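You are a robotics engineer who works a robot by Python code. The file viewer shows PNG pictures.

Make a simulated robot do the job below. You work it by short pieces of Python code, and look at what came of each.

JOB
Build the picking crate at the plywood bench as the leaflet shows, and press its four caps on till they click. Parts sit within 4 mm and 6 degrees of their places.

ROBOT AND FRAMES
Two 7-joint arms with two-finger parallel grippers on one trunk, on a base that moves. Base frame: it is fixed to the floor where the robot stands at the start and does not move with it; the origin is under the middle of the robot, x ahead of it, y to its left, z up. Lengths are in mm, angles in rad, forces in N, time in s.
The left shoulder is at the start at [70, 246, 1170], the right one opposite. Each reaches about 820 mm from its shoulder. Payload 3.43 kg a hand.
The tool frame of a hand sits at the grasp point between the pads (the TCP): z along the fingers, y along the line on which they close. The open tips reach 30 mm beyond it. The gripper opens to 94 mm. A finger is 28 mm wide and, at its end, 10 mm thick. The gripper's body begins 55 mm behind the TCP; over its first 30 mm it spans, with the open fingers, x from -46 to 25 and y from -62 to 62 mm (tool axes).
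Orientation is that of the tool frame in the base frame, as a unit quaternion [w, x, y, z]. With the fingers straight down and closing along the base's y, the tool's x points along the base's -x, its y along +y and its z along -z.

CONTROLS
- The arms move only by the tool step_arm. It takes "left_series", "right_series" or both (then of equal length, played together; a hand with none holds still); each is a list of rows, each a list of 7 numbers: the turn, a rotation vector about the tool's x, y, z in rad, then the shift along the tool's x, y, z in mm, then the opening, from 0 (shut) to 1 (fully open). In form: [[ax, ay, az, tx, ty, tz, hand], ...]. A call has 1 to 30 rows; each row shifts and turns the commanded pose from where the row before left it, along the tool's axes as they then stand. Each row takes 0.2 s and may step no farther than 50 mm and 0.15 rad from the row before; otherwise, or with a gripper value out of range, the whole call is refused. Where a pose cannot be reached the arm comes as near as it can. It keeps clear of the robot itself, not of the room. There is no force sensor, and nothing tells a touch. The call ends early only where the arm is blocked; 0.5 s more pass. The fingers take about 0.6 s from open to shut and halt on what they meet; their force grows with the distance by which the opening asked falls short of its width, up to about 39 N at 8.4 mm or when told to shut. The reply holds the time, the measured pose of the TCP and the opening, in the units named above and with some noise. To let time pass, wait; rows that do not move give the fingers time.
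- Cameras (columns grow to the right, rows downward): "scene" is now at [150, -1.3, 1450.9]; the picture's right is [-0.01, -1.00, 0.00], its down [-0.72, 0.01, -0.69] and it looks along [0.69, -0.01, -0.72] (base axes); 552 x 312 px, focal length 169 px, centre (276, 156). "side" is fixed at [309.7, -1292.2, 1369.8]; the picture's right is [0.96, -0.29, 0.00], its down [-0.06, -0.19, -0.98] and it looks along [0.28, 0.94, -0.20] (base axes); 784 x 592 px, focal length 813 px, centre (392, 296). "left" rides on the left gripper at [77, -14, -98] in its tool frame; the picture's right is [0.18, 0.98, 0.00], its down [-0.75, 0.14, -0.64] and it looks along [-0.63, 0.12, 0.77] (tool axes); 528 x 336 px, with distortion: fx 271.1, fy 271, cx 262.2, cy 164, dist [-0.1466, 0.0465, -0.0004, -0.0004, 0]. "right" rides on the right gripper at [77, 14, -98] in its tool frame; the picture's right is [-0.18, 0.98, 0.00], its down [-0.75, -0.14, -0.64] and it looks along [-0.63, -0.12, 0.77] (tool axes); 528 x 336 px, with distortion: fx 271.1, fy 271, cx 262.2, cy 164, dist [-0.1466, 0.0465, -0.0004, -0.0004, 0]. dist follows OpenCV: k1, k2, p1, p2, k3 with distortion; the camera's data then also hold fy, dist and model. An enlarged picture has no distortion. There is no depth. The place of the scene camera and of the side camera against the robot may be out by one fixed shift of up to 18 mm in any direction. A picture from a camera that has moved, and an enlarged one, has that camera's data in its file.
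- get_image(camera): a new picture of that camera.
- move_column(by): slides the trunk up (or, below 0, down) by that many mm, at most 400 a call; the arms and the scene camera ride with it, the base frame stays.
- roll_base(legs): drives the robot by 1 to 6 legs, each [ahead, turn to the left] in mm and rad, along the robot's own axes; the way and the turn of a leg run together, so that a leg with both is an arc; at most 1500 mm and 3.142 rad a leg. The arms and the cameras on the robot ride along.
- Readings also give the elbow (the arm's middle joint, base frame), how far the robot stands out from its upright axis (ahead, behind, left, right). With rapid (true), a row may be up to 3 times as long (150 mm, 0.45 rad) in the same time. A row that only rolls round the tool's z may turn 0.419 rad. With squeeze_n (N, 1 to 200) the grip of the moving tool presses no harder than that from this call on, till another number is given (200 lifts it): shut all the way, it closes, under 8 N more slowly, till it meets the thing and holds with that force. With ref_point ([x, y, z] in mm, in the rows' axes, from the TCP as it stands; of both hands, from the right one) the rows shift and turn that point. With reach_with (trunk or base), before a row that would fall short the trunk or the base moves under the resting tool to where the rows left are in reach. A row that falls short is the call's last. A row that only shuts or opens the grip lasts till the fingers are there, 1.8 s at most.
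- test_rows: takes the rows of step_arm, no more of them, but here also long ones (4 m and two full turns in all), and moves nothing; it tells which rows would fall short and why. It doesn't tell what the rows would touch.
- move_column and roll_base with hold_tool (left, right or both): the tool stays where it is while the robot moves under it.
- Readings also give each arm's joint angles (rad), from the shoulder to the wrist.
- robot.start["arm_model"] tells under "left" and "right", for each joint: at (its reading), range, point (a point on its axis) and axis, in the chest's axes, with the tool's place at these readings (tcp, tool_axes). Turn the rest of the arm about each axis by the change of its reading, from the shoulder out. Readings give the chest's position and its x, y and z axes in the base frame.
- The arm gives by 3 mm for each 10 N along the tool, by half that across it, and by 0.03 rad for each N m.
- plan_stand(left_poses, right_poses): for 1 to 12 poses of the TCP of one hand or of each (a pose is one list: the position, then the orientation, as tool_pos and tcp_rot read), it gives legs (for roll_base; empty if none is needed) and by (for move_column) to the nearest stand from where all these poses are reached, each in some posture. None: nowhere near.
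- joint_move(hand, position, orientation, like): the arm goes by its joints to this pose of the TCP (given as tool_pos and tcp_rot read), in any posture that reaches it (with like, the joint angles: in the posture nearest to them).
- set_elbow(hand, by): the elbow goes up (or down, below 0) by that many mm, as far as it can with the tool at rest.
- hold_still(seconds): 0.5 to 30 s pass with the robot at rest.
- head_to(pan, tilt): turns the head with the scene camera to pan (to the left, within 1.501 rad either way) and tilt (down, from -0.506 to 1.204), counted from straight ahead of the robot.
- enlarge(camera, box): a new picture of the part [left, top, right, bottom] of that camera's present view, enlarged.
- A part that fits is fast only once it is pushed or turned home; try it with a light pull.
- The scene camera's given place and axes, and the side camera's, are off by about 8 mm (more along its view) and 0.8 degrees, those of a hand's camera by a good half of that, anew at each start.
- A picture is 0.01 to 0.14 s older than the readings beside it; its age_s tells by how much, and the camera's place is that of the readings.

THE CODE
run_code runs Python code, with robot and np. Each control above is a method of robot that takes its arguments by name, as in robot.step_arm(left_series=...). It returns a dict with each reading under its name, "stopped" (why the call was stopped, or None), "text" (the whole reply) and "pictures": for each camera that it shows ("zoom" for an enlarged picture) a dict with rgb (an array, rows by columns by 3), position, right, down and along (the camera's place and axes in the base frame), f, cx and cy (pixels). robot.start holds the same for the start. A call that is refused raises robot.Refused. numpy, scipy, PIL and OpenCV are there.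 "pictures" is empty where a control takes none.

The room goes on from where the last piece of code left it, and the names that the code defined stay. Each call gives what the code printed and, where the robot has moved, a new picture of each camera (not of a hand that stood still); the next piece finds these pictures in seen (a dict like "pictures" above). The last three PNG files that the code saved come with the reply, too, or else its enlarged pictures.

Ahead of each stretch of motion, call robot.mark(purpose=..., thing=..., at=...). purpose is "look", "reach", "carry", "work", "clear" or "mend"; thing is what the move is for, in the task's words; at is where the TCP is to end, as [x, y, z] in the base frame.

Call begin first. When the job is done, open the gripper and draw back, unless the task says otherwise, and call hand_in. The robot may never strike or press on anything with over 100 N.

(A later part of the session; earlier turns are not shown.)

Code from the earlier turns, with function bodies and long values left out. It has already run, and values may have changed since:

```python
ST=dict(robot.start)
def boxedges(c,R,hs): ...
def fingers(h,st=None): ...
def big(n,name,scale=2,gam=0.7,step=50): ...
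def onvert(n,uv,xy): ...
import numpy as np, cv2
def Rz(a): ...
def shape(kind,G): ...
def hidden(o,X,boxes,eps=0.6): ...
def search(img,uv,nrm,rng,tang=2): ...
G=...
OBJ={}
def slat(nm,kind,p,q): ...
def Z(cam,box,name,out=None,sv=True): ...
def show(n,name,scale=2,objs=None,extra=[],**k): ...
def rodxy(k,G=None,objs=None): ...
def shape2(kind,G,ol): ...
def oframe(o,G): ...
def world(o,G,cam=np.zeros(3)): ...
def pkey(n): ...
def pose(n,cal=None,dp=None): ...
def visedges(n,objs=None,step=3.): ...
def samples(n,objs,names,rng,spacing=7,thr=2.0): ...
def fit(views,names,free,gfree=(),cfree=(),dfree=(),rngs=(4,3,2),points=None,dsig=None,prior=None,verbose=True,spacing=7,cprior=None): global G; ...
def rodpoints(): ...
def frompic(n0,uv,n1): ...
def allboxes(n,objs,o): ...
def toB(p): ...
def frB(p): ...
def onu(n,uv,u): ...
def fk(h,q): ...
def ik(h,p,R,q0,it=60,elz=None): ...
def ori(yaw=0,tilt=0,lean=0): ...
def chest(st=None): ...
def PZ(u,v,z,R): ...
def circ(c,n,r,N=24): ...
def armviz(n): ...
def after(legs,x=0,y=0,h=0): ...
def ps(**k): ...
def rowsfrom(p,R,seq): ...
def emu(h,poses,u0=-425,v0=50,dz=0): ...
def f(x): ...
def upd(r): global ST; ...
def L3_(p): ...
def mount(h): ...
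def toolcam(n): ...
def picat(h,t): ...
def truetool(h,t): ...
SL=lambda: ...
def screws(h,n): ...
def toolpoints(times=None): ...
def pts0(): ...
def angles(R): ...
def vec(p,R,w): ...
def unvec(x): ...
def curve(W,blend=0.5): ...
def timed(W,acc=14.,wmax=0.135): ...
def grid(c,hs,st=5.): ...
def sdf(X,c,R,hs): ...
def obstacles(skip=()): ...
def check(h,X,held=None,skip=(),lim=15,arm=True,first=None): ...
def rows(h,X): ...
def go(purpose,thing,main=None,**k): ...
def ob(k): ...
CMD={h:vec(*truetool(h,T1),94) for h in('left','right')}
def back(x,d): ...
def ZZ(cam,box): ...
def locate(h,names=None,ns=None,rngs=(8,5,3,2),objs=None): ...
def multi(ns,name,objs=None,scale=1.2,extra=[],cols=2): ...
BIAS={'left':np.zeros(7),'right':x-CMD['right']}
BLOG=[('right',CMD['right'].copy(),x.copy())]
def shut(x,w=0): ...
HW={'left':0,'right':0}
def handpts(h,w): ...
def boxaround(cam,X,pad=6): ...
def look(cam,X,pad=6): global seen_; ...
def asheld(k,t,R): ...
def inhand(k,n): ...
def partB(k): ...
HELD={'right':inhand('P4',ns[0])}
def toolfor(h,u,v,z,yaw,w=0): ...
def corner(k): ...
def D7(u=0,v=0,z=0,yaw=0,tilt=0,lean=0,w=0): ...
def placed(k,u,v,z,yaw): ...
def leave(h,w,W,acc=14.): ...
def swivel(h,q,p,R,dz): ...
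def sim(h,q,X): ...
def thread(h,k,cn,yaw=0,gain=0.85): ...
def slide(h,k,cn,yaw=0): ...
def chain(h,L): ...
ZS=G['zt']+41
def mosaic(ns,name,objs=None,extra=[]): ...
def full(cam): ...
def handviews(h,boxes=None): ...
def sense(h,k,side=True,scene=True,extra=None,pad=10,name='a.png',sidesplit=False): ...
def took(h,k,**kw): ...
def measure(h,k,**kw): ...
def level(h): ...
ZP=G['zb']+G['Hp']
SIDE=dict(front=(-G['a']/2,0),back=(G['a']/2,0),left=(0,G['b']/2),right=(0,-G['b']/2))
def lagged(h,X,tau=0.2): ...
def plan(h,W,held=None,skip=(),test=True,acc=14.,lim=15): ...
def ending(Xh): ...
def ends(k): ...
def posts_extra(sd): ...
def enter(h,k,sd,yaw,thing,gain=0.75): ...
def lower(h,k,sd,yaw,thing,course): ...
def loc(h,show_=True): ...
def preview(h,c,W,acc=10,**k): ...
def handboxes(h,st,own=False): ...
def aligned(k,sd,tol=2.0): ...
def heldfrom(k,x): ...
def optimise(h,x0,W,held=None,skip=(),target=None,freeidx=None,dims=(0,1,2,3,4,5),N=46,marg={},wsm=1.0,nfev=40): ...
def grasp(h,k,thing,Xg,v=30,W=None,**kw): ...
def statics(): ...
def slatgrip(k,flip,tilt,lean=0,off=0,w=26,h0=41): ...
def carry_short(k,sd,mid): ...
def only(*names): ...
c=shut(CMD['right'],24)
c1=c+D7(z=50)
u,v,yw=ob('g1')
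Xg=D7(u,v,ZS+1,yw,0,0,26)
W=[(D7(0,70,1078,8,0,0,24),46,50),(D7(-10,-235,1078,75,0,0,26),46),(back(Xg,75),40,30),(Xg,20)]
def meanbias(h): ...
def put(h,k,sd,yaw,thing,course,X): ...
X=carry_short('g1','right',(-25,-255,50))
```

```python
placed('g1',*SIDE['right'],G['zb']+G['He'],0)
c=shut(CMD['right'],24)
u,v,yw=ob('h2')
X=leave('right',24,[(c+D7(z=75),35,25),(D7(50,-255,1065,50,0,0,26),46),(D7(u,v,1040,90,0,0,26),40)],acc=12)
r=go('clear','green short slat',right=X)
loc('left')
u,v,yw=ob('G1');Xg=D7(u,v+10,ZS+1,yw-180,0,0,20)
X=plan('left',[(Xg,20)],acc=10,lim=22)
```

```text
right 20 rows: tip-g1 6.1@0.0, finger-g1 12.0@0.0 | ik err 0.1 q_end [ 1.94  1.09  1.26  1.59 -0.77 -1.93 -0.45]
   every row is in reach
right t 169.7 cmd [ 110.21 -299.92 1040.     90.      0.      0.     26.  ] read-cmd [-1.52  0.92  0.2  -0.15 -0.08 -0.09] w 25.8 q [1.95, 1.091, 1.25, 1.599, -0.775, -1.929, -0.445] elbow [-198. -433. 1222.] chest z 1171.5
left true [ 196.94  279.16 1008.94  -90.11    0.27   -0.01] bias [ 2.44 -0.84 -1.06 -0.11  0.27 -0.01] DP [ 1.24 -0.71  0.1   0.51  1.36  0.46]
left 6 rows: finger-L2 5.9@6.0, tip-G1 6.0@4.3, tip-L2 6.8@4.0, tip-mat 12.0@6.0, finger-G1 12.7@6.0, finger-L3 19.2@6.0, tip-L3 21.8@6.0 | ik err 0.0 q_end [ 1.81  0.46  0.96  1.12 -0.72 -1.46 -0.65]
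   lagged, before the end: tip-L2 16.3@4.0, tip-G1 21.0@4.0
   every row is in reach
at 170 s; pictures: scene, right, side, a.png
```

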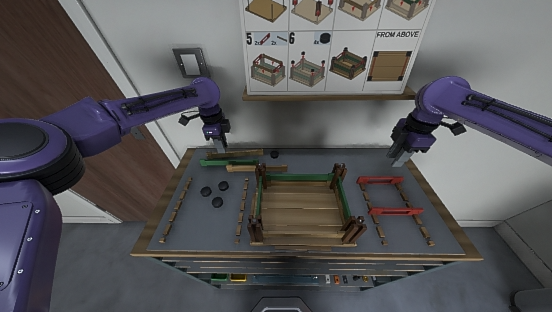

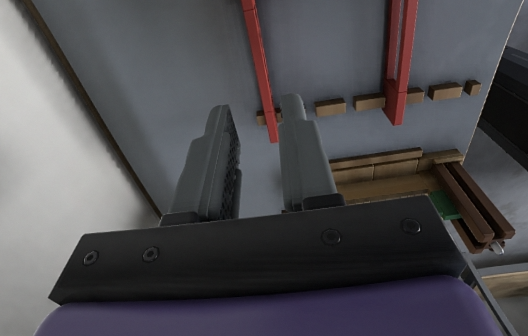

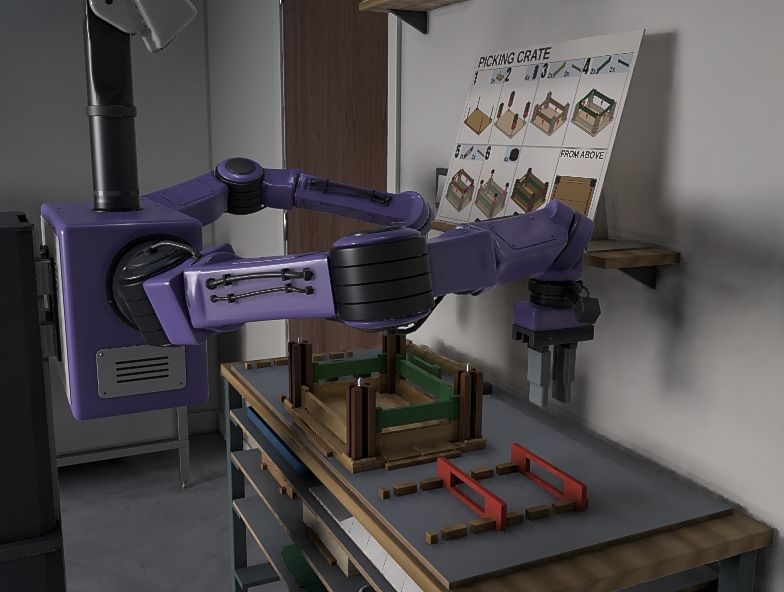

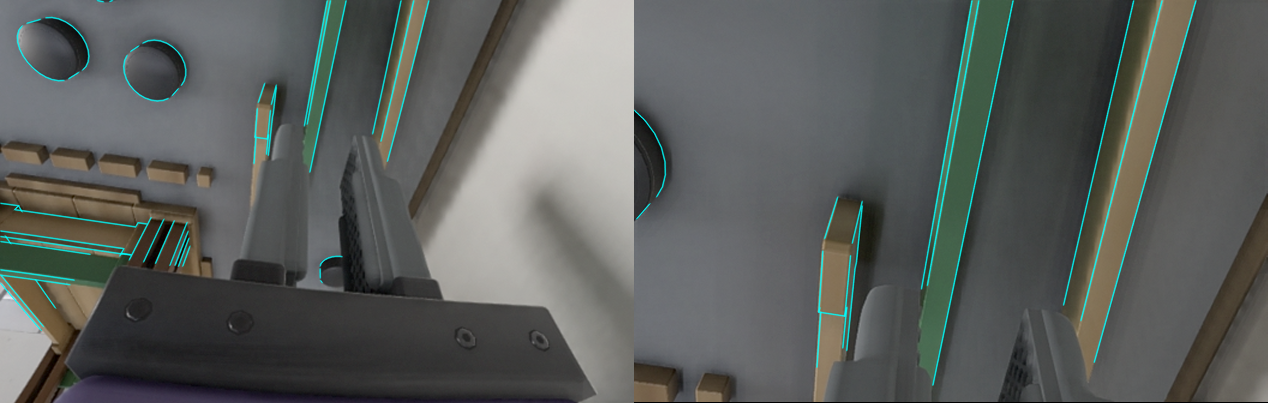

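```python
BIAS['left']=0.6*BIAS['left']+0.4*meanbias('left');print(BIAS['left'])
grasp('left','G1','green long slat',Xg,20)
level('left');c0=CMD['left']
Xh=toolfor('left',*SIDE['front'],ZP+5,90)-meanbias('left');print(Xh)
W=[(c0+D7(z=75),30,25),(np.r_[130,285,Xh[2]+32,c0[3:]],46),(np.r_[-30,110,Xh[2]+32,c0[3:]],46)]+ending(Xh)
X=plan('left',W,held=HELD['left'],skip=['G1'],acc=11,lim=22)
```

```text
[ 2.02 -0.52 -0.73 -0.07  0.21 -0.02  0.  ]
left t 171.9 cmd [193.24 280.94 930.77 -89.93  -0.21   0.02   0.  ] read-cmd [ 0.78 -0.89 -0.17 -0.05 -0.11 -0.04] w 6.7 q [1.82, 0.461, 0.958, 1.136, -0.717, -1.464, -0.635] elbow [ -98.  411. 1220.] chest z 1168.7
G1 at [193.49 270.42 888.  ] [90.07 -0.12  0.25] moved [-0.01  1.77 -0.03] | in hand [-9.54 -0.04 41.82] [-179.88    0.14    0.26] | bias [ 0.29 -1.17 -0.9  -0.12 -0.04 -0.02] DP [ 1.35 -0.7  -0.98  0.56  0.89  0.67]
[ -89.21    9.71 1056.42  -90.08   -0.22    0.03    0.  ]
left 19 rows: held-mat 0.7@0.0, held-rods 5.0@18.3, held-P2 5.2@19.0, held-P1 5.5@19.0, finger-L2 8.6@0.0, tip-L2 11.6@0.0, tip-mat 12.7@0.0, held-L2 21.1@0.0 | ik err 0.1 q_end [ 2.38  0.13  1.16  1.93 -0.46 -1.34  0.24]
   lagged, before the end: held-mat 0.7@0.0, finger-L2 8.6@0.0, tip-L2 11.6@0.0, tip-mat 12.7@0.0, held-rods 16.9@17.0, held-L2 21.0@3.3
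   every row is in reach
at 172 s; pictures: scene, left, side, a.png
```

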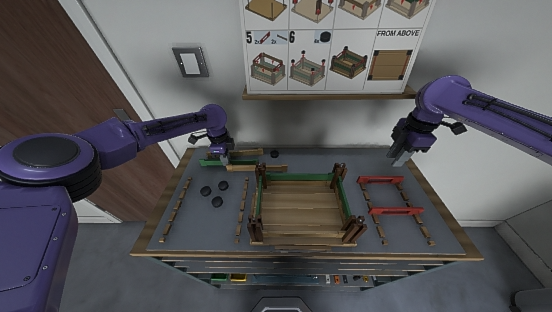

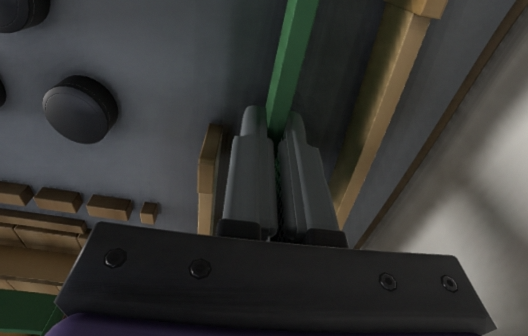

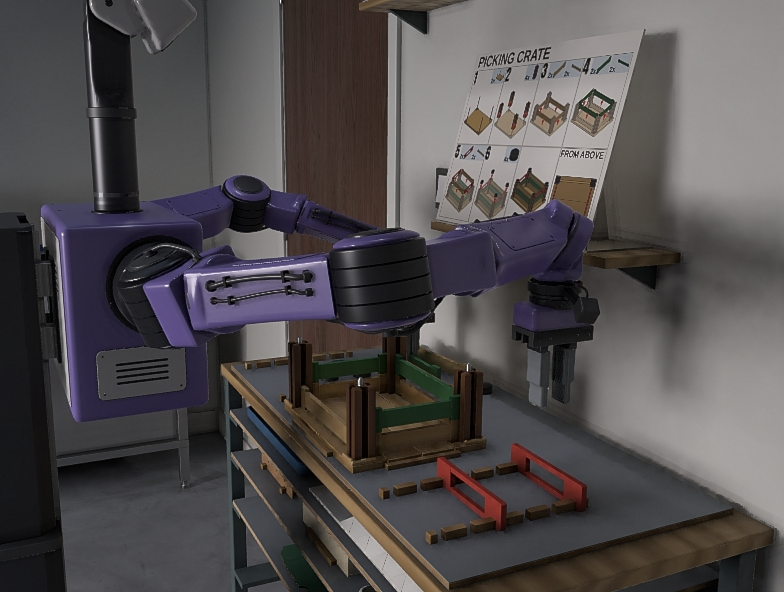

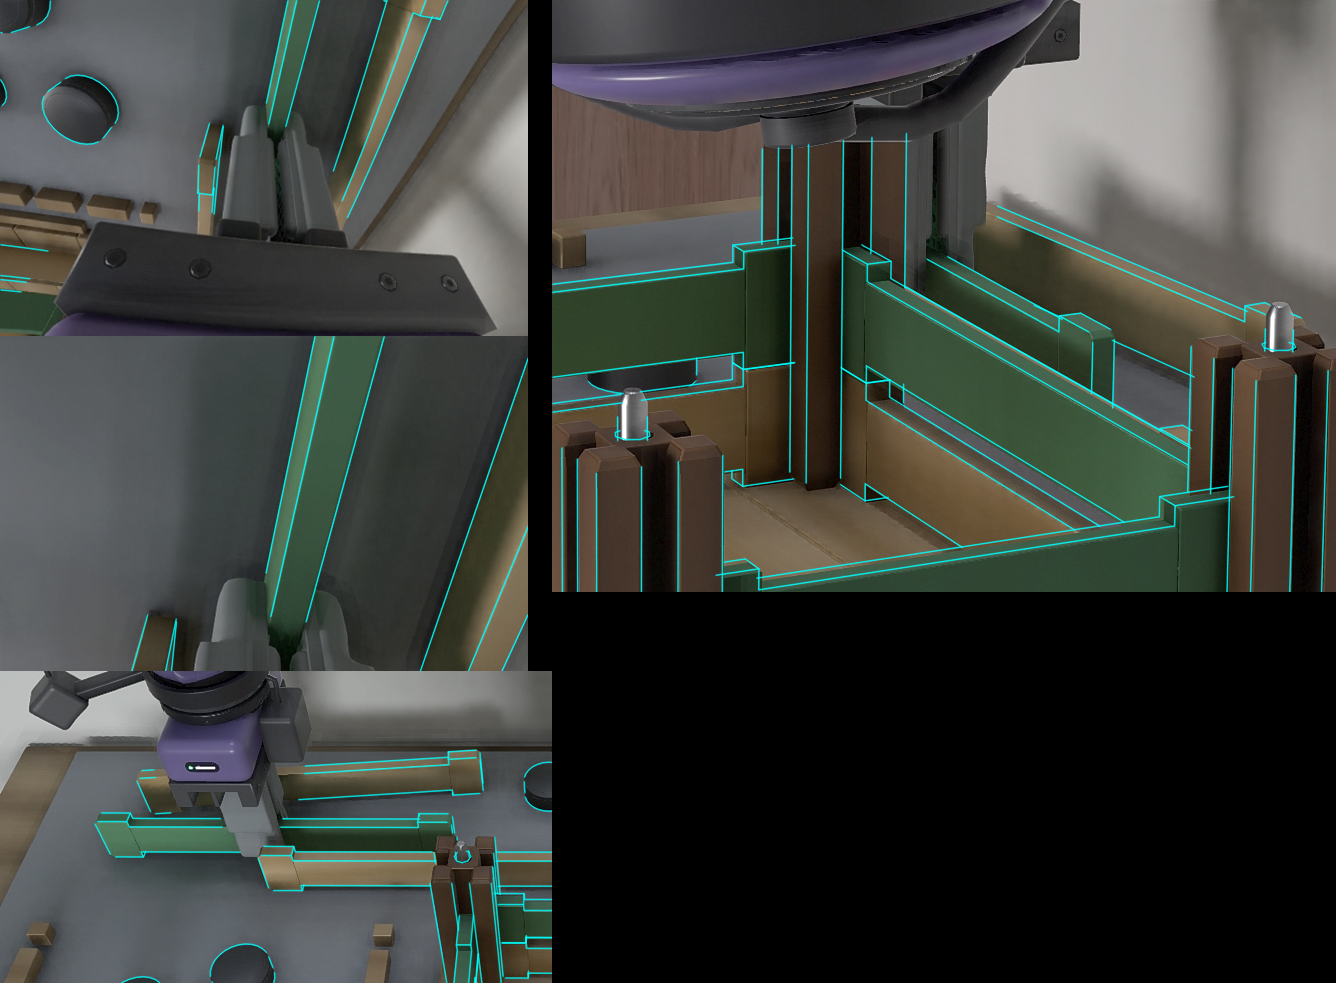

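```python
put('left','G1','front',90,'green long slat',1,X)
```

```text
left t 176.1 cmd [ -89.21    9.71 1056.42  -90.08   -0.22    0.03    0.  ] read-cmd [ 1.89  0.06  1.88  0.1  -0.1  -0.05] w 6.6 q [2.374, 0.131, 1.166, 1.925, -0.464, -1.342, 0.243] elbow [-153.  314. 1371.] chest z 1170.6
G1 at [ -88.81   -0.93 1016.21] [90.15 -0.15 -0.08] moved [-1.23  1.18  0.93] | in hand [-11.24   0.09  42.48] [-179.87    0.16   -0.03] | bias [ 0.28  0.36  2.33  0.1  -0.09 -0.07] DP [-0.21 -0.   -1.12  0.46  1.31  0.03]
  ends [ -88.5  -120.16 1015.9 ] [ -89.12  118.3  1016.53]
  worst end off by 1.42
left t 177.4 cmd [ -88.55   10.55 1040.36  -90.2    -0.1     0.03    0.  ] read-cmd [ 1.8   1.16 -0.06  0.22 -0.22 -0.05] w 6.6 q [2.354, 0.117, 1.14, 1.939, -0.508, -1.295, 0.239] elbow [-149.  312. 1368.] chest z 1170.6
G1 at [-88.41   0.31 998.5 ] [90.08 -0.13 -0.22] moved [0.25 1.34 0.61] | in hand [-10.93  -0.02  41.67] [-179.89    0.25   -0.12] | bias [ 0.09  0.42 -0.12  0.17 -0.28 -0.12] DP [ 0.05 -0.06 -1.5   0.26  2.07 -0.2 ]
  ends [ -88.24 -118.92  998.24] [-88.58 119.53 998.77]
 | ik err 0.1 q_end [ 2.26  0.05  1.05  1.96 -0.68 -1.13  0.25] every row is in reach
left t 179.4 cmd [-88.3   10.44 977.64 -90.2   -0.1    0.03   0.  ] read-cmd [ 0.41 -0.38  0.66  0.22 -0.22 -0.05] w 6.6 q [2.26, 0.049, 1.056, 1.955, -0.674, -1.143, 0.253] elbow [-127.  291. 1343.] chest z 1170.0
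G1 at [-88.56   0.16 937.05] [89.96  0.13  0.57] moved [0.62 0.8  0.73] | in hand [-9.54 -0.22 42.05] [-179.91    0.33    0.6 ] | bias [-0.03 -0.89  1.49  0.07 -0.1  -0.05] DP [-0.45  0.5  -0.74 -0.5   0.2   0.1 ]
  ends [ -88.65 -119.07  937.32] [-88.47 119.39 936.77]
  should be at 936.6
at 179 s; pictures: scene, left, side, b.png
```

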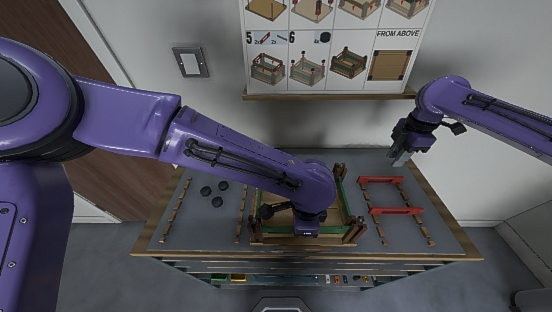

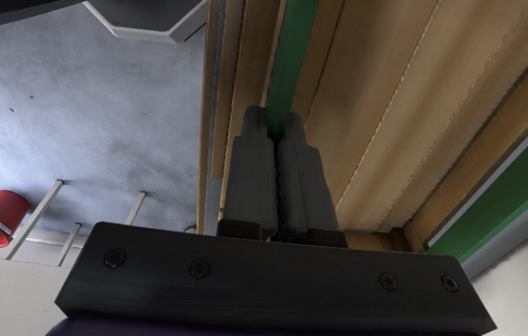

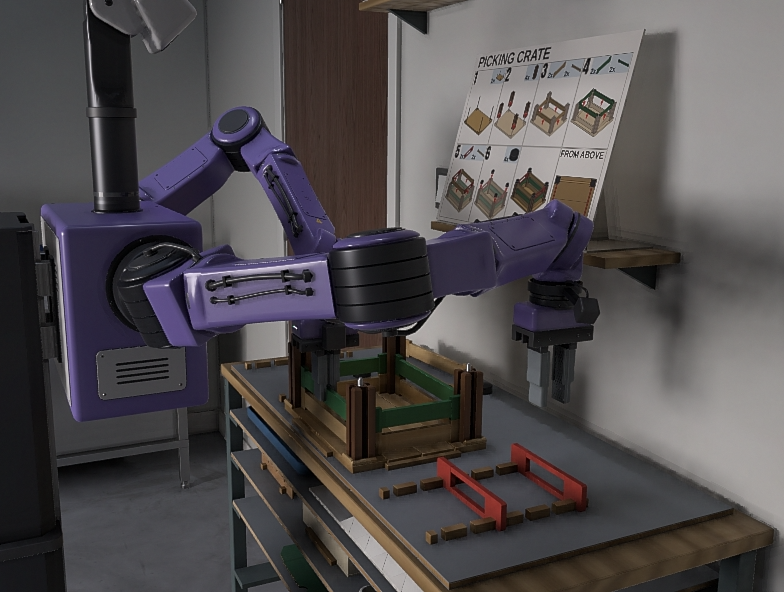

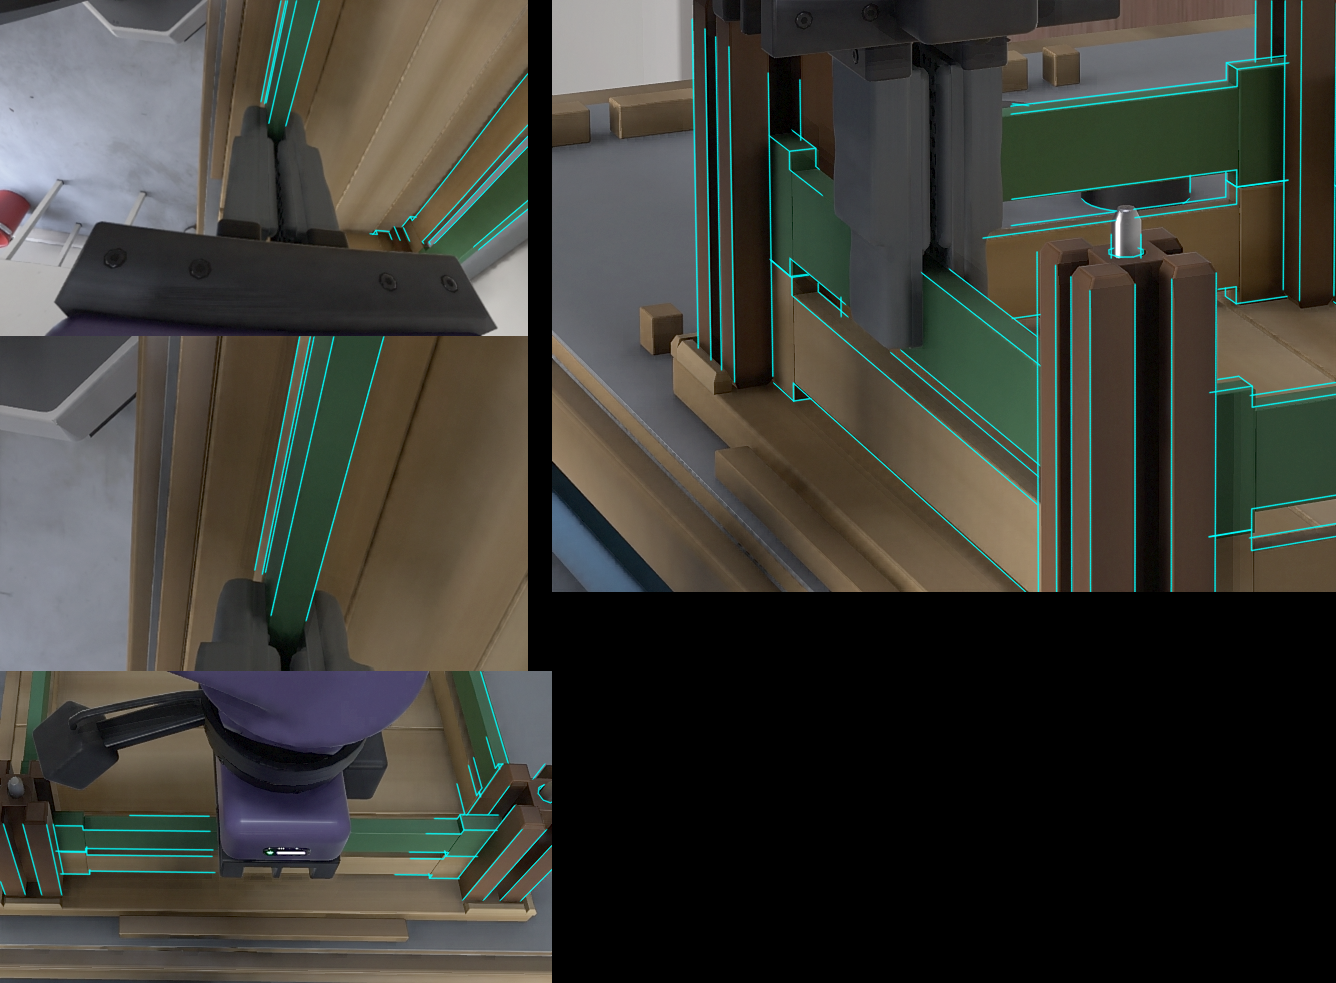

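```python
placed('G1',*SIDE['front'],G['zb']+G['He'],90);HW['left']=0
for tilt,off in((25,0),(25,20),(20,25),(15,30),(28,15)):
    x,hd=slatgrip('L2',1,tilt,0,off,w=26,h0=42);HELD['left']=hd;xp=toolfor('left',*SIDE['front'],G['zb']+2*G['He'],90,26);xa=back(x,70)
    print(tilt,off,x,'\n   grasp',check('left',np.array([x]),lim=30,first=xa),'\n   place',xp,check('left',np.array([xp]),skip=['L2'],lim=25,first=xp))
for tilt,lean,off in((0,0,0),(10,0,0),(10,-5,0)):
    x,hd=slatgrip('L3',1,tilt,lean,off,w=26,h0=42);xa=back(x,70)
    print('L3',tilt,lean,off,x,'\n   grasp',check('left',np.array([x]),lim=30,first=xa))
```

```text
25 0 [164.55 165.74 934.32 -89.94  25.     0.    26.  ] 
   grasp tip-L2 9.1@1.0, finger-L2 12.9@1.0, tip-mat 13.2@1.0, tip-rackpeg 24.1@1.0, body-P3 24.5@1.0 | ik err 0.0 q_end [ 1.76  0.52  1.08  1.3  -0.57 -1.17 -0.75] 
   place [ -88.05   11.32 1019.07  -90.     25.     -0.     26.  ] tip-G1 20.6@0.0 | ik err 0.0 q_end [ 2.21  0.42  1.1   2.18 -0.9  -0.8   0.12]
25 20 [164.53 185.74 934.32 -89.94  25.     0.    26.  ] 
   grasp tip-L2 9.1@1.0, finger-L2 12.9@1.0, tip-mat 13.2@1.0, tip-rackpeg 15.7@1.0 | ik err 0.0 q_end [ 1.77  0.56  1.07  1.31 -0.56 -1.18 -0.78] 
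   place [ -88.05   11.32 1019.07  -90.     25.     -0.     26.  ] tip-G1 20.6@0.0 | ik err 0.0 q_end [ 2.21  0.42  1.1   2.18 -0.9  -0.8   0.12]
20 25 [164.53 187.98 933.58 -89.94  20.     0.    26.  ] 
   grasp tip-L2 9.1@1.0, tip-mat 12.6@1.0, finger-L2 13.2@1.0, tip-rackpeg 15.6@1.0 | ik err 0.0 q_end [ 1.8   0.52  1.04  1.31 -0.6  -1.21 -0.71] 
   place [ -88.05    8.57 1018.33  -90.     20.      0.     26.  ] tip-G1 20.0@0.0 | ik err 0.0 q_end [ 2.24  0.35  1.11  2.13 -0.83 -0.89  0.15]
15 30 [164.52 190.5  932.77 -89.94  15.     0.    26.  ] 
   grasp tip-L2 9.1@1.0, tip-mat 12.1@1.0, finger-L2 13.5@1.0, tip-rackpeg 15.6@1.0 | ik err 0.0 q_end [ 1.83  0.48  1.    1.3  -0.63 -1.25 -0.65] 
   place [ -88.05    6.09 1017.52  -90.     15.      0.     26.  ] tip-G1 19.7@0.0 | ik err 0.1 q_end [ 2.26  0.28  1.12  2.08 -0.77 -0.97  0.18]
28 15 [164.53 182.54 934.73 -89.94  28.     0.    26.  ] 
   grasp tip-L2 9.1@1.0, finger-L2 12.7@1.0, tip-mat 13.6@1.0, tip-rackpeg 16.3@1.0 | ik err 0.0 q_end [ 1.75  0.58  1.1   1.31 -0.54 -1.17 -0.82] 
   place [ -88.05   13.13 1019.48  -90.     28.      0.     26.  ] tip-G1 21.0@0.0 | ik err 0.0 q_end [ 2.19  0.46  1.1   2.2  -0.94 -0.76  0.1 ]
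L3 0 0 0 [244.47 255.35 930.04 -84.91  -0.     0.    26.  ] 
   grasp tip-L3 9.1@1.0, wrist-switch 9.6@0.0, tip-mat 12.0@1.0, finger-L3 14.4@1.0, body-wall 14.5@0.0, wrist-wall 17.5@0.0, forearm-switch 19.6@0.0, flange-switch 23.9@0.0, forearm-wall 27.6@0.0, flange-wall 28.5@0.0 | ik err 0.0 q_end [ 1.7   0.19  0.93  0.65 -0.52 -1.57 -0.69]
L3 10 0 0 [244.12 259.19 931.91 -84.91  10.     0.    26.  ] 
   grasp wrist-switch 5.9@0.0, tip-L3 9.1@1.0, tip-mat 11.9@1.0, finger-L3 13.8@1.0, body-wall 15.7@1.0, forearm-switch 15.9@0.0, flange-switch 20.6@0.0, wrist-wall 20.8@1.0 | ik err 0.0 q_end [ 1.69  0.3   1.    0.72 -0.48 -1.49 -0.79]
L3 10 -5 0 [240.32 258.85 932.09 -85.79   9.96  -5.08  26.  ] 
   grasp tip-L3 6.5@1.0, tip-mat 10.2@1.0, finger-L3 12.9@1.0, body-wall 24.8@1.0 | ik err 0.0 q_end [ 1.75  0.39  0.99  0.92 -0.61 -1.32 -0.77]
at 179 s; pictures: none, as the robot has not moved
```

```python
c=shut(CMD['left'],24);c1=c+D7(z=55)
X=leave('left',24,[(c1,35)])
r=go('clear','green long slat',left=X)
BIAS['left']=meanbias('left');print(BIAS['left'])
Xg,hd=slatgrip('L2',1,25,0,0,w=26,h0=42)
W=[(D7(-50,70,1085,-90,6,0,26),46),(D7(120,235,1080,-90,22,0,26),46),(back(Xg,75),35,35),(Xg,20)]
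X=plan('left',W,acc=10,lim=28)
```

```text
left 5 rows: tip-G1 7.8@0.0, finger-G1 12.8@0.0 | ik err 0.0 q_end [ 2.34  0.11  1.13  1.95 -0.53 -1.27  0.24]
   every row is in reach
left t 181.3 cmd [ -88.3    10.44 1032.64  -90.2    -0.1     0.03   24.  ] read-cmd [ 0.61 -0.41  0.46  0.22 -0.3  -0.14] w 23.4 q [2.335, 0.112, 1.138, 1.941, -0.534, -1.285, 0.248] elbow [-145.  309. 1360.] chest z 1170.2
[ 0.59 -0.21  0.44  0.04 -0.04 -0.05  0.  ]
left 17 rows: tip-L2 9.1@16.3, finger-L2 12.9@17.0, tip-mat 13.2@17.0, tip-rackpeg 24.1@16.0, body-P3 24.5@17.0 | ik err 0.1 q_end [ 1.74  0.52  1.11  1.3  -0.6  -1.18 -0.73]
   lagged, before the end: tip-L2 22.1@15.0
   every row is in reach
at 181 s; pictures: scene, left, side
```

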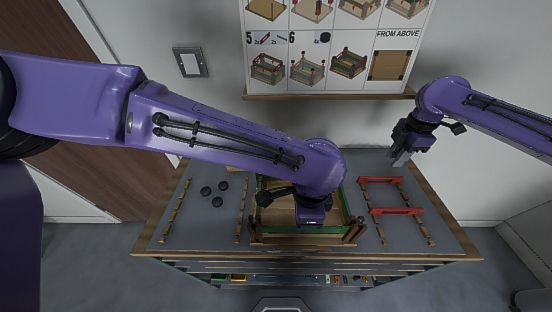

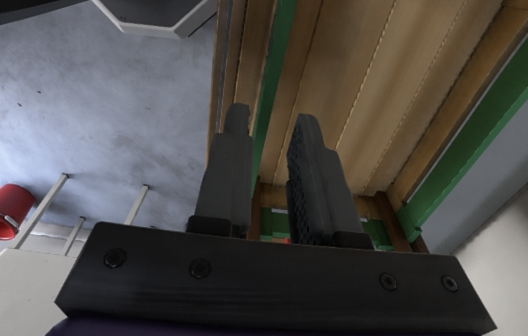

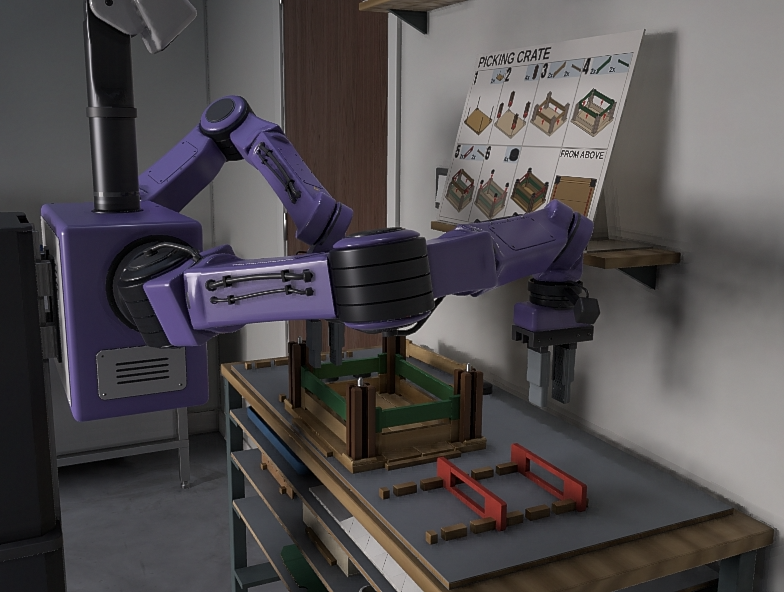

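```python
grasp('left','L2','plain long slat',Xg,20,W[:-1])
level('left');c0=CMD['left']
Xh=toolfor('left',*SIDE['back'],ZP+5,90)-meanbias('left');print(Xh)
W=[(c0+D7(0,10,60),28,25),(np.r_[140,195,Xh[2]+34,c0[3:]],40),(np.r_[92,130,Xh[2]+32,c0[3:]],40)]+ending(Xh)
X=plan('left',W,held=HELD['left'],skip=['L2'],acc=11,lim=28)
```

```text
left t 185.7 cmd [163.96 165.94 933.88 -89.98  25.04   0.05   0.  ] read-cmd [ 2.39  1.83 -0.98  0.02  0.1  -0.1 ] w 6.8 q [1.751, 0.52, 1.096, 1.297, -0.579, -1.178, -0.747] elbow [-102.  424. 1203.] chest z 1169.4
L2 at [164.94 154.23 888.88] [90.24 -0.47  0.64] moved [-0.18 -0.38  0.84] | in hand [ 6.55 -0.18 45.65] [-179.78  -25.55    0.51] | bias [ 1.18  1.7  -0.88  0.04  0.04 -0.01] DP [ 1.09 -1.12 -0.32  0.85  0.62  0.18]
[  87.37   13.56 1058.05  -90.24   25.57    0.04    0.  ]
left 16 rows: held-mat 0.7@0.0, held-P3 4.8@16.0, held-P4 4.9@16.0, held-rods 5.1@15.0, tip-mat 12.7@0.0, body-shelf 15.6@8.0, body-P3 24.6@0.0 | ik err 0.1 q_end [ 2.03  0.3   1.16  1.5  -0.52 -1.16 -0.33]
   lagged, before the end: held-mat 0.7@0.0, tip-mat 12.7@0.0, body-shelf 14.2@8.7, held-rods 16.0@14.0, body-P3 24.6@0.0, held-P3 26.3@14.0, held-P4 26.4@14.0
   every row is in reach
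at 186 s; pictures: scene, left, side, a.png
```

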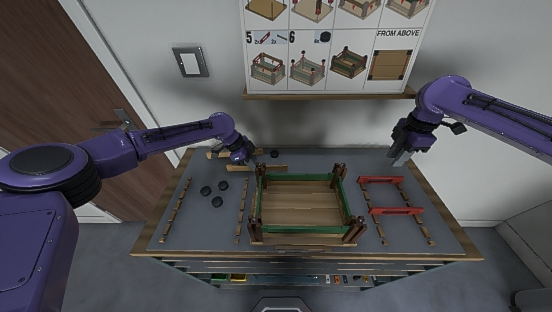

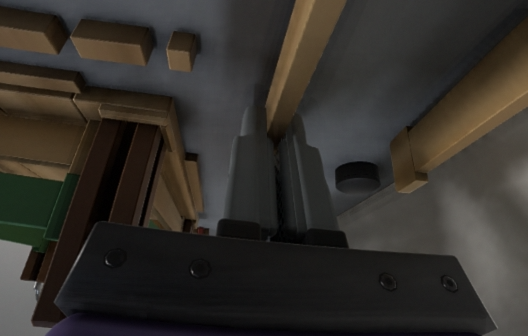

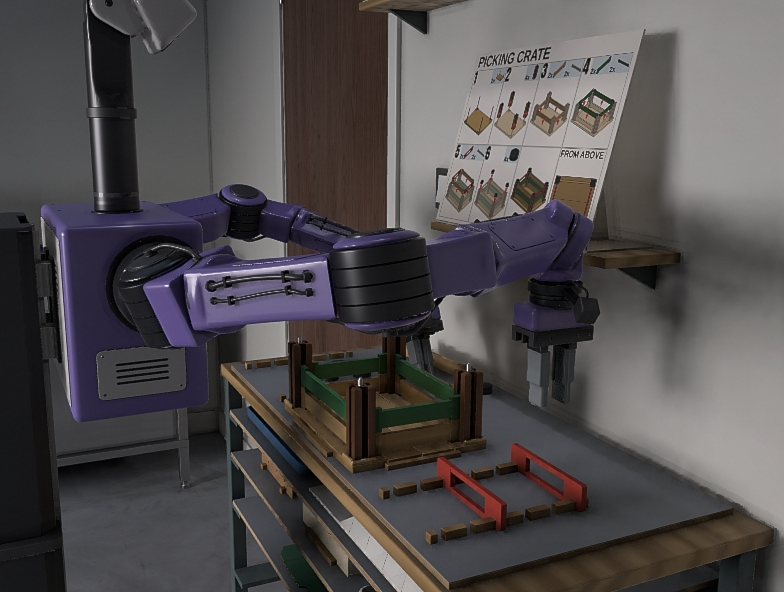

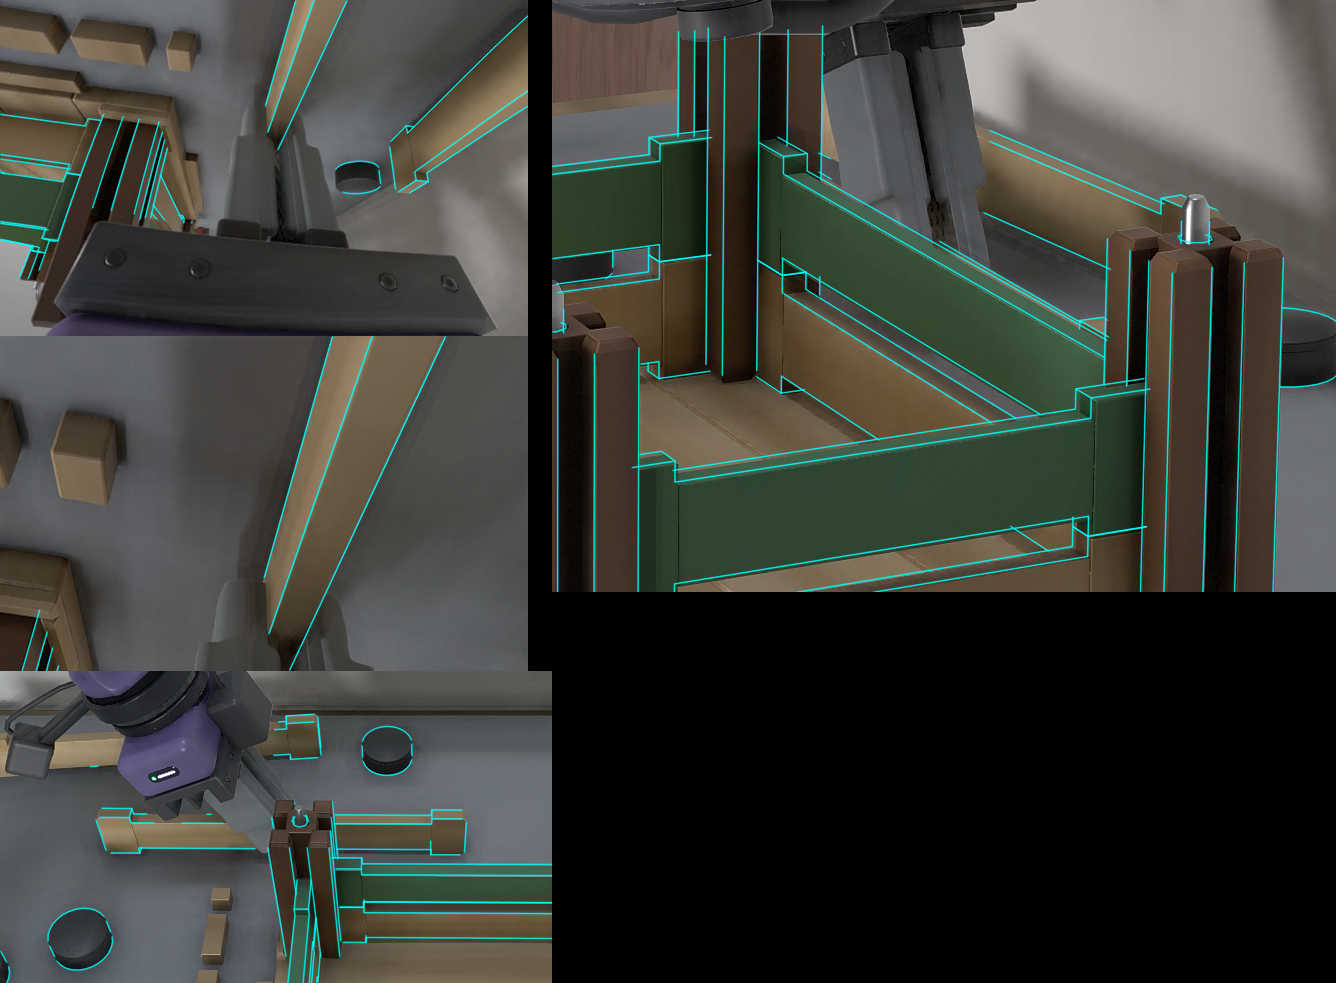

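```python
W=[(c0+D7(0,15,60),28,25),(np.r_[130,215,Xh[2]+34,c0[3:]],40),(np.r_[88,150,Xh[2]+32,c0[3:]],40)]+ending(Xh)
X=plan('left',W,held=HELD['left'],skip=['L2'],acc=11,lim=28)
txt=check('left',lagged('left',X),HELD['left'],['L2'],18,arm=False)
if 'shelf' not in txt: put('left','L2','back',90,'plain long slat',2,X)
```

```text
left 16 rows: held-mat 0.7@0.0, held-P3 4.8@16.0, held-P4 4.9@16.0, held-rods 5.1@15.3, tip-mat 12.7@0.0, body-P3 24.6@0.0 | ik err 0.1 q_end [ 2.03  0.3   1.16  1.5  -0.52 -1.16 -0.33]
   lagged, before the end: held-mat 0.7@0.0, tip-mat 12.7@0.0, held-rods 16.7@14.0, body-P3 24.6@0.0, held-P3 27.0@14.0, held-P4 27.4@14.0, body-shelf 27.7@9.3
   every row is in reach
left t 189.4 cmd [  87.37   13.56 1058.05  -90.24   25.57    0.04    0.  ] read-cmd [ 0.87  1.11 -0.45 -0.18 -0.21  0.08] w 6.7 q [2.032, 0.302, 1.154, 1.496, -0.513, -1.164, -0.337] elbow [-103.  367. 1286.] chest z 1170.7
L2 at [  87.96    0.96 1013.2 ] [89.84 -0.05 -0.01] moved [ 0.37  0.01 -0.64] | in hand [ 6.7   0.18 46.07] [-179.76  -25.43   -0.18] | bias [ 0.56  1.09 -0.35 -0.11 -0.19  0.04] DP [ 0.74 -0.76 -1.46  1.45 -0.17  0.33]
  ends [  87.64 -118.27 1013.1 ] [  88.29  120.19 1013.3 ]
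  worst end off by 1.04
left t 190.6 cmd [  87.38   12.83 1045.02  -90.14   25.61    0.04    0.  ] read-cmd [ 1.6   0.73  0.18 -0.27  0.19  0.02] w 6.7 q [1.997, 0.309, 1.162, 1.503, -0.555, -1.141, -0.333] elbow [ -99.  367. 1279.] chest z 1171.2
L2 at [  88.43    0.11 1000.99] [90.08  0.28  0.06] moved [0.73 0.1  0.26] | in hand [ 6.75  0.18 45.99] [-179.63  -25.53   -0.15] | bias [ 0.97  1.23  0.31 -0.09  0.21  0.02] DP [ 0.89  0.23 -1.17  0.39  0.46 -0.36]
  ends [  88.59 -119.12 1001.58] [  88.27  119.33 1000.4 ]
 | ik err 0.0 q_end [ 1.96  0.3   1.13  1.52 -0.61 -1.07 -0.35] every row is in reach
left t 191.9 cmd [  87.18   12.66 1016.09  -90.14   25.61    0.04    0.  ] read-cmd [ 0.63 -0.25  1.21 -0.22 -0.06 -0.06] w 6.7 q [1.963, 0.298, 1.129, 1.513, -0.599, -1.08, -0.356] elbow [ -95.  365. 1268.] chest z 1171.2
L2 at [ 88.4    0.33 972.54] [89.67  0.33  0.  ] moved [ 1.24 -0.41  0.21] | in hand [ 7.62  1.62 45.47] [-179.97  -25.17    0.08] | bias [-0.39  0.38  0.78 -0.26 -0.12 -0.14] DP [ 0.57 -0.27 -0.38  1.    1.76 -0.94]
  ends [  87.71 -118.89  973.23] [ 89.08 119.56 971.86]
  should be at 972.8
at 192 s; pictures: scene, left, side, b.png
```

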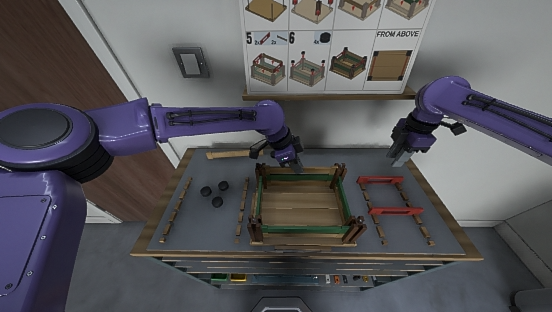

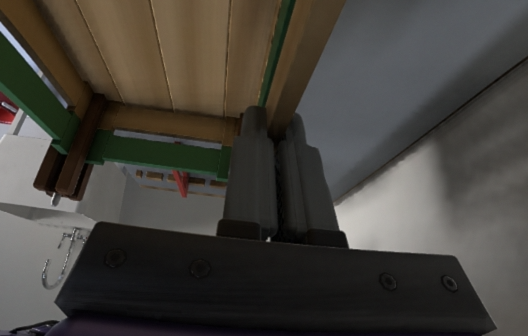

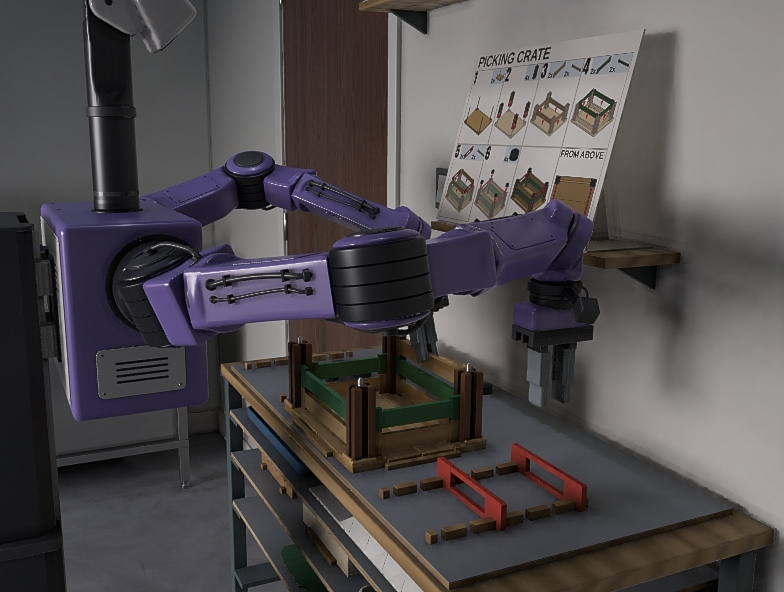

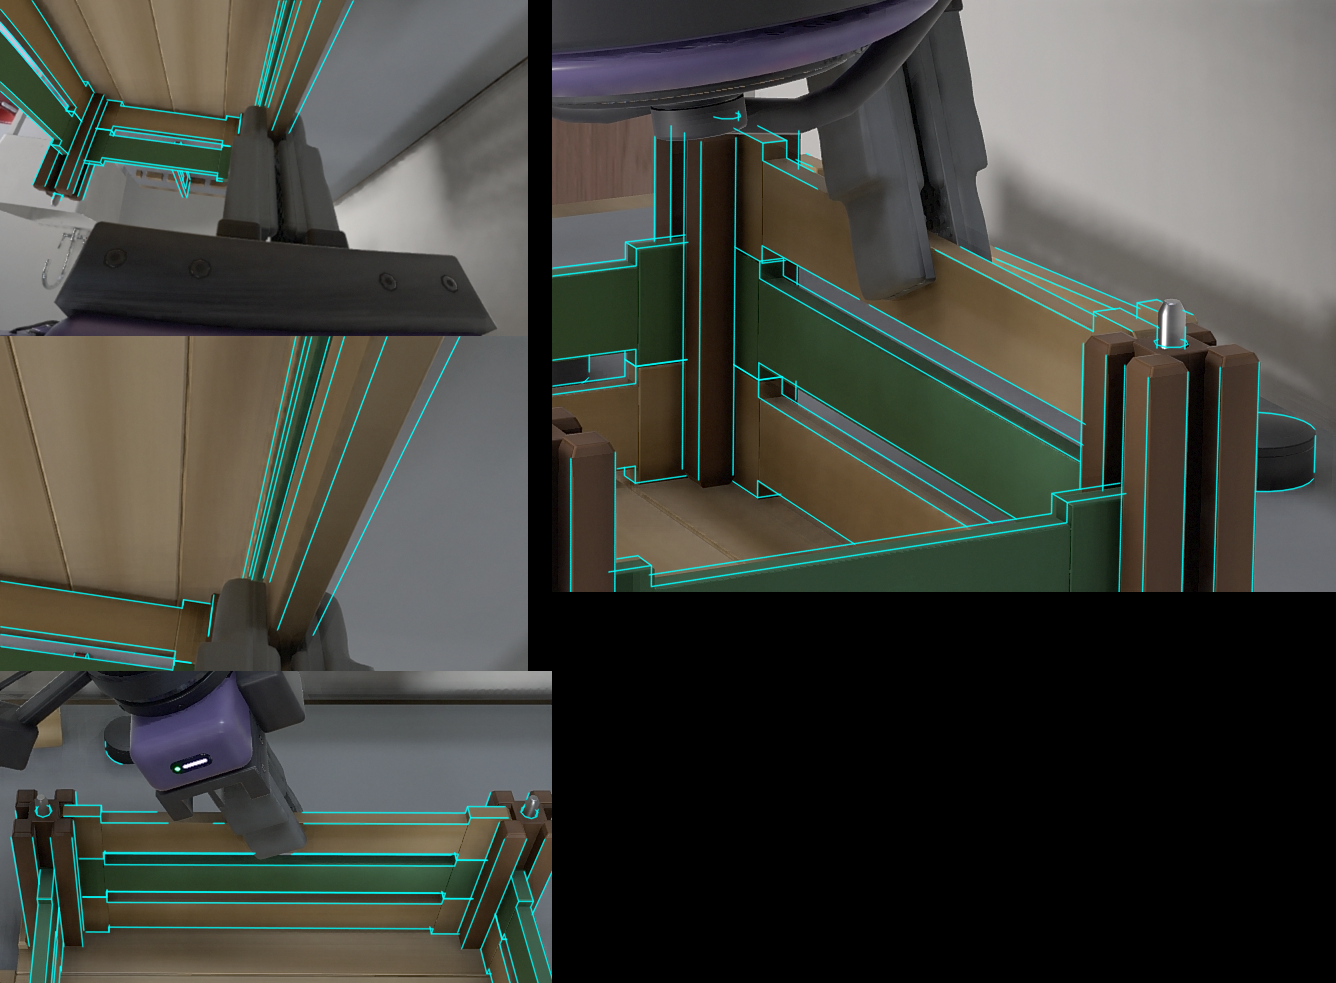

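```python
import inspect
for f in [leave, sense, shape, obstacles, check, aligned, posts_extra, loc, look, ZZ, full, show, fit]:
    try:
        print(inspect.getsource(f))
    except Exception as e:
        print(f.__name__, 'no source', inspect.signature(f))
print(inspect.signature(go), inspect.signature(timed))
print({k:(v['kind'],np.round(ob(k),1),round(v.get('dz',0),1)) for k,v in OBJ.items()})
```

```text
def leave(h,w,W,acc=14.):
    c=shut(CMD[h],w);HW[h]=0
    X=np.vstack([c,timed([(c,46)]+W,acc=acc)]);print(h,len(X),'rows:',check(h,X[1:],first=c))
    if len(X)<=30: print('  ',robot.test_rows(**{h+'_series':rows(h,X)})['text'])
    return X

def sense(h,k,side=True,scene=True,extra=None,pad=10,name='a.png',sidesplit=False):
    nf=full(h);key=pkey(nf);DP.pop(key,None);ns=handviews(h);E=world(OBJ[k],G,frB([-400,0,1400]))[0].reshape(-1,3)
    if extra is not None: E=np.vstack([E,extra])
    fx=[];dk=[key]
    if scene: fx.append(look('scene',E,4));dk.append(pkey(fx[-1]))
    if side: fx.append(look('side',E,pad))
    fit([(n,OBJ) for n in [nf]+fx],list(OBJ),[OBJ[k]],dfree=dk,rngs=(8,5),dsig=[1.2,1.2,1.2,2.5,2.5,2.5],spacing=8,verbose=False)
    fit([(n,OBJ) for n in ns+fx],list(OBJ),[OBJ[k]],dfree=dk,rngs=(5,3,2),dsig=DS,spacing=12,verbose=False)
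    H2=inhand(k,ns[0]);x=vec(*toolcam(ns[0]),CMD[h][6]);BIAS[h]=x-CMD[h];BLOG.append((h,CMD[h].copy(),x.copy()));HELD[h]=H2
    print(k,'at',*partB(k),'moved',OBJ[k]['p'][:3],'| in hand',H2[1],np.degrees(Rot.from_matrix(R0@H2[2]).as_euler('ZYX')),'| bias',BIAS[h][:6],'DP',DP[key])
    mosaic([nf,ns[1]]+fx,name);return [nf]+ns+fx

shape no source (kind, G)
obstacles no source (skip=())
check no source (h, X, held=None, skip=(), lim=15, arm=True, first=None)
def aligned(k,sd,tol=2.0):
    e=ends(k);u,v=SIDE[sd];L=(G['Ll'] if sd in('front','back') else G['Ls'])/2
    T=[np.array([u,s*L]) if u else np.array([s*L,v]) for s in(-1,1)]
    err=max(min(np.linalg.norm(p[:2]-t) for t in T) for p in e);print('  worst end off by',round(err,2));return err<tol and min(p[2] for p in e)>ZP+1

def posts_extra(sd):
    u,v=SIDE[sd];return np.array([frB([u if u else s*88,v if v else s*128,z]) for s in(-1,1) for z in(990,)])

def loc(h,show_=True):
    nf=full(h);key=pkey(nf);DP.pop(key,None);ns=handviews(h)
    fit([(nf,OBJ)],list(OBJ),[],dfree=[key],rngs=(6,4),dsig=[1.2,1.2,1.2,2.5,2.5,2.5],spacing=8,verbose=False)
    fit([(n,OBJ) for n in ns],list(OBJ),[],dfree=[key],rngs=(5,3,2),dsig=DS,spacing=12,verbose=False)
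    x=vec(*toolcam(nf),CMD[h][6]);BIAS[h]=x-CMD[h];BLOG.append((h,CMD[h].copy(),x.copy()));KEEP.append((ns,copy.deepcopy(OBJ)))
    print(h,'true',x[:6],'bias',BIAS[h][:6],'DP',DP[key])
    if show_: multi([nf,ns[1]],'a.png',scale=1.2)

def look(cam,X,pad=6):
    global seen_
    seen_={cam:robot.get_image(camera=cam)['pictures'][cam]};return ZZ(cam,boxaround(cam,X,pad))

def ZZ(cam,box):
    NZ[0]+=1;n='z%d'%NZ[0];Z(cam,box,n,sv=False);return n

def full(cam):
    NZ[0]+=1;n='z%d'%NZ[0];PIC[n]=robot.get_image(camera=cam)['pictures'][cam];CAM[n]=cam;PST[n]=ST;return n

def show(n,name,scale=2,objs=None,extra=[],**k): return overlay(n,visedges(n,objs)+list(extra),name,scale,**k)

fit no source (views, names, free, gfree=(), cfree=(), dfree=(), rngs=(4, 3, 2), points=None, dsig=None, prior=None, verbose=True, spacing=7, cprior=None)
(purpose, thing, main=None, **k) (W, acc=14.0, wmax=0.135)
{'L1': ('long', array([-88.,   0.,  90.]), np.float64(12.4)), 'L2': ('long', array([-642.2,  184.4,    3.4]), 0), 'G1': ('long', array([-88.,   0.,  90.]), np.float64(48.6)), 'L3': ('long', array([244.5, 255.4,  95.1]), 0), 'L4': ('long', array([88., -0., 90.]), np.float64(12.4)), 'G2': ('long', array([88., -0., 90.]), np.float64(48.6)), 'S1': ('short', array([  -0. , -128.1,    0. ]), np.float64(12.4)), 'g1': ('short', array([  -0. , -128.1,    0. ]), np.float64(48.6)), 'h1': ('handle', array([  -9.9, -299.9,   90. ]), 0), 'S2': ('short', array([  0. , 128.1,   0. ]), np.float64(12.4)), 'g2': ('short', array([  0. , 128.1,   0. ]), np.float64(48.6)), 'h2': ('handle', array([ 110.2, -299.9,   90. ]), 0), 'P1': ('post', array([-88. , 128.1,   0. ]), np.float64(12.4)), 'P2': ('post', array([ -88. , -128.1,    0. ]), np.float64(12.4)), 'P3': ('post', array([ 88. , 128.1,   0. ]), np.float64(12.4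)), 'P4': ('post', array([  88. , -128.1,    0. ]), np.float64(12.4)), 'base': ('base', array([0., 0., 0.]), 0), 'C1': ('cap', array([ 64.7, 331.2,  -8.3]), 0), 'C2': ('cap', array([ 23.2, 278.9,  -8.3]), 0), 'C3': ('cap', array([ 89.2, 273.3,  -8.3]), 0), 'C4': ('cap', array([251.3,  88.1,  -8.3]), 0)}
at 192 s; pictures: none, as the robot has not moved
```

```python
from PIL import Image
for c in ['scene','side','left']:
    r_=robot.get_image(camera=c);im=Image.fromarray(r_['pictures'][c]['rgb']);im=im.resize((im.width*2,im.height*2),Image.LANCZOS) if c!='side' else im
    im.save(f'f_{c}.png')
```

```text
at 192 s; pictures: f_scene.png, f_side.png, f_left.png
```

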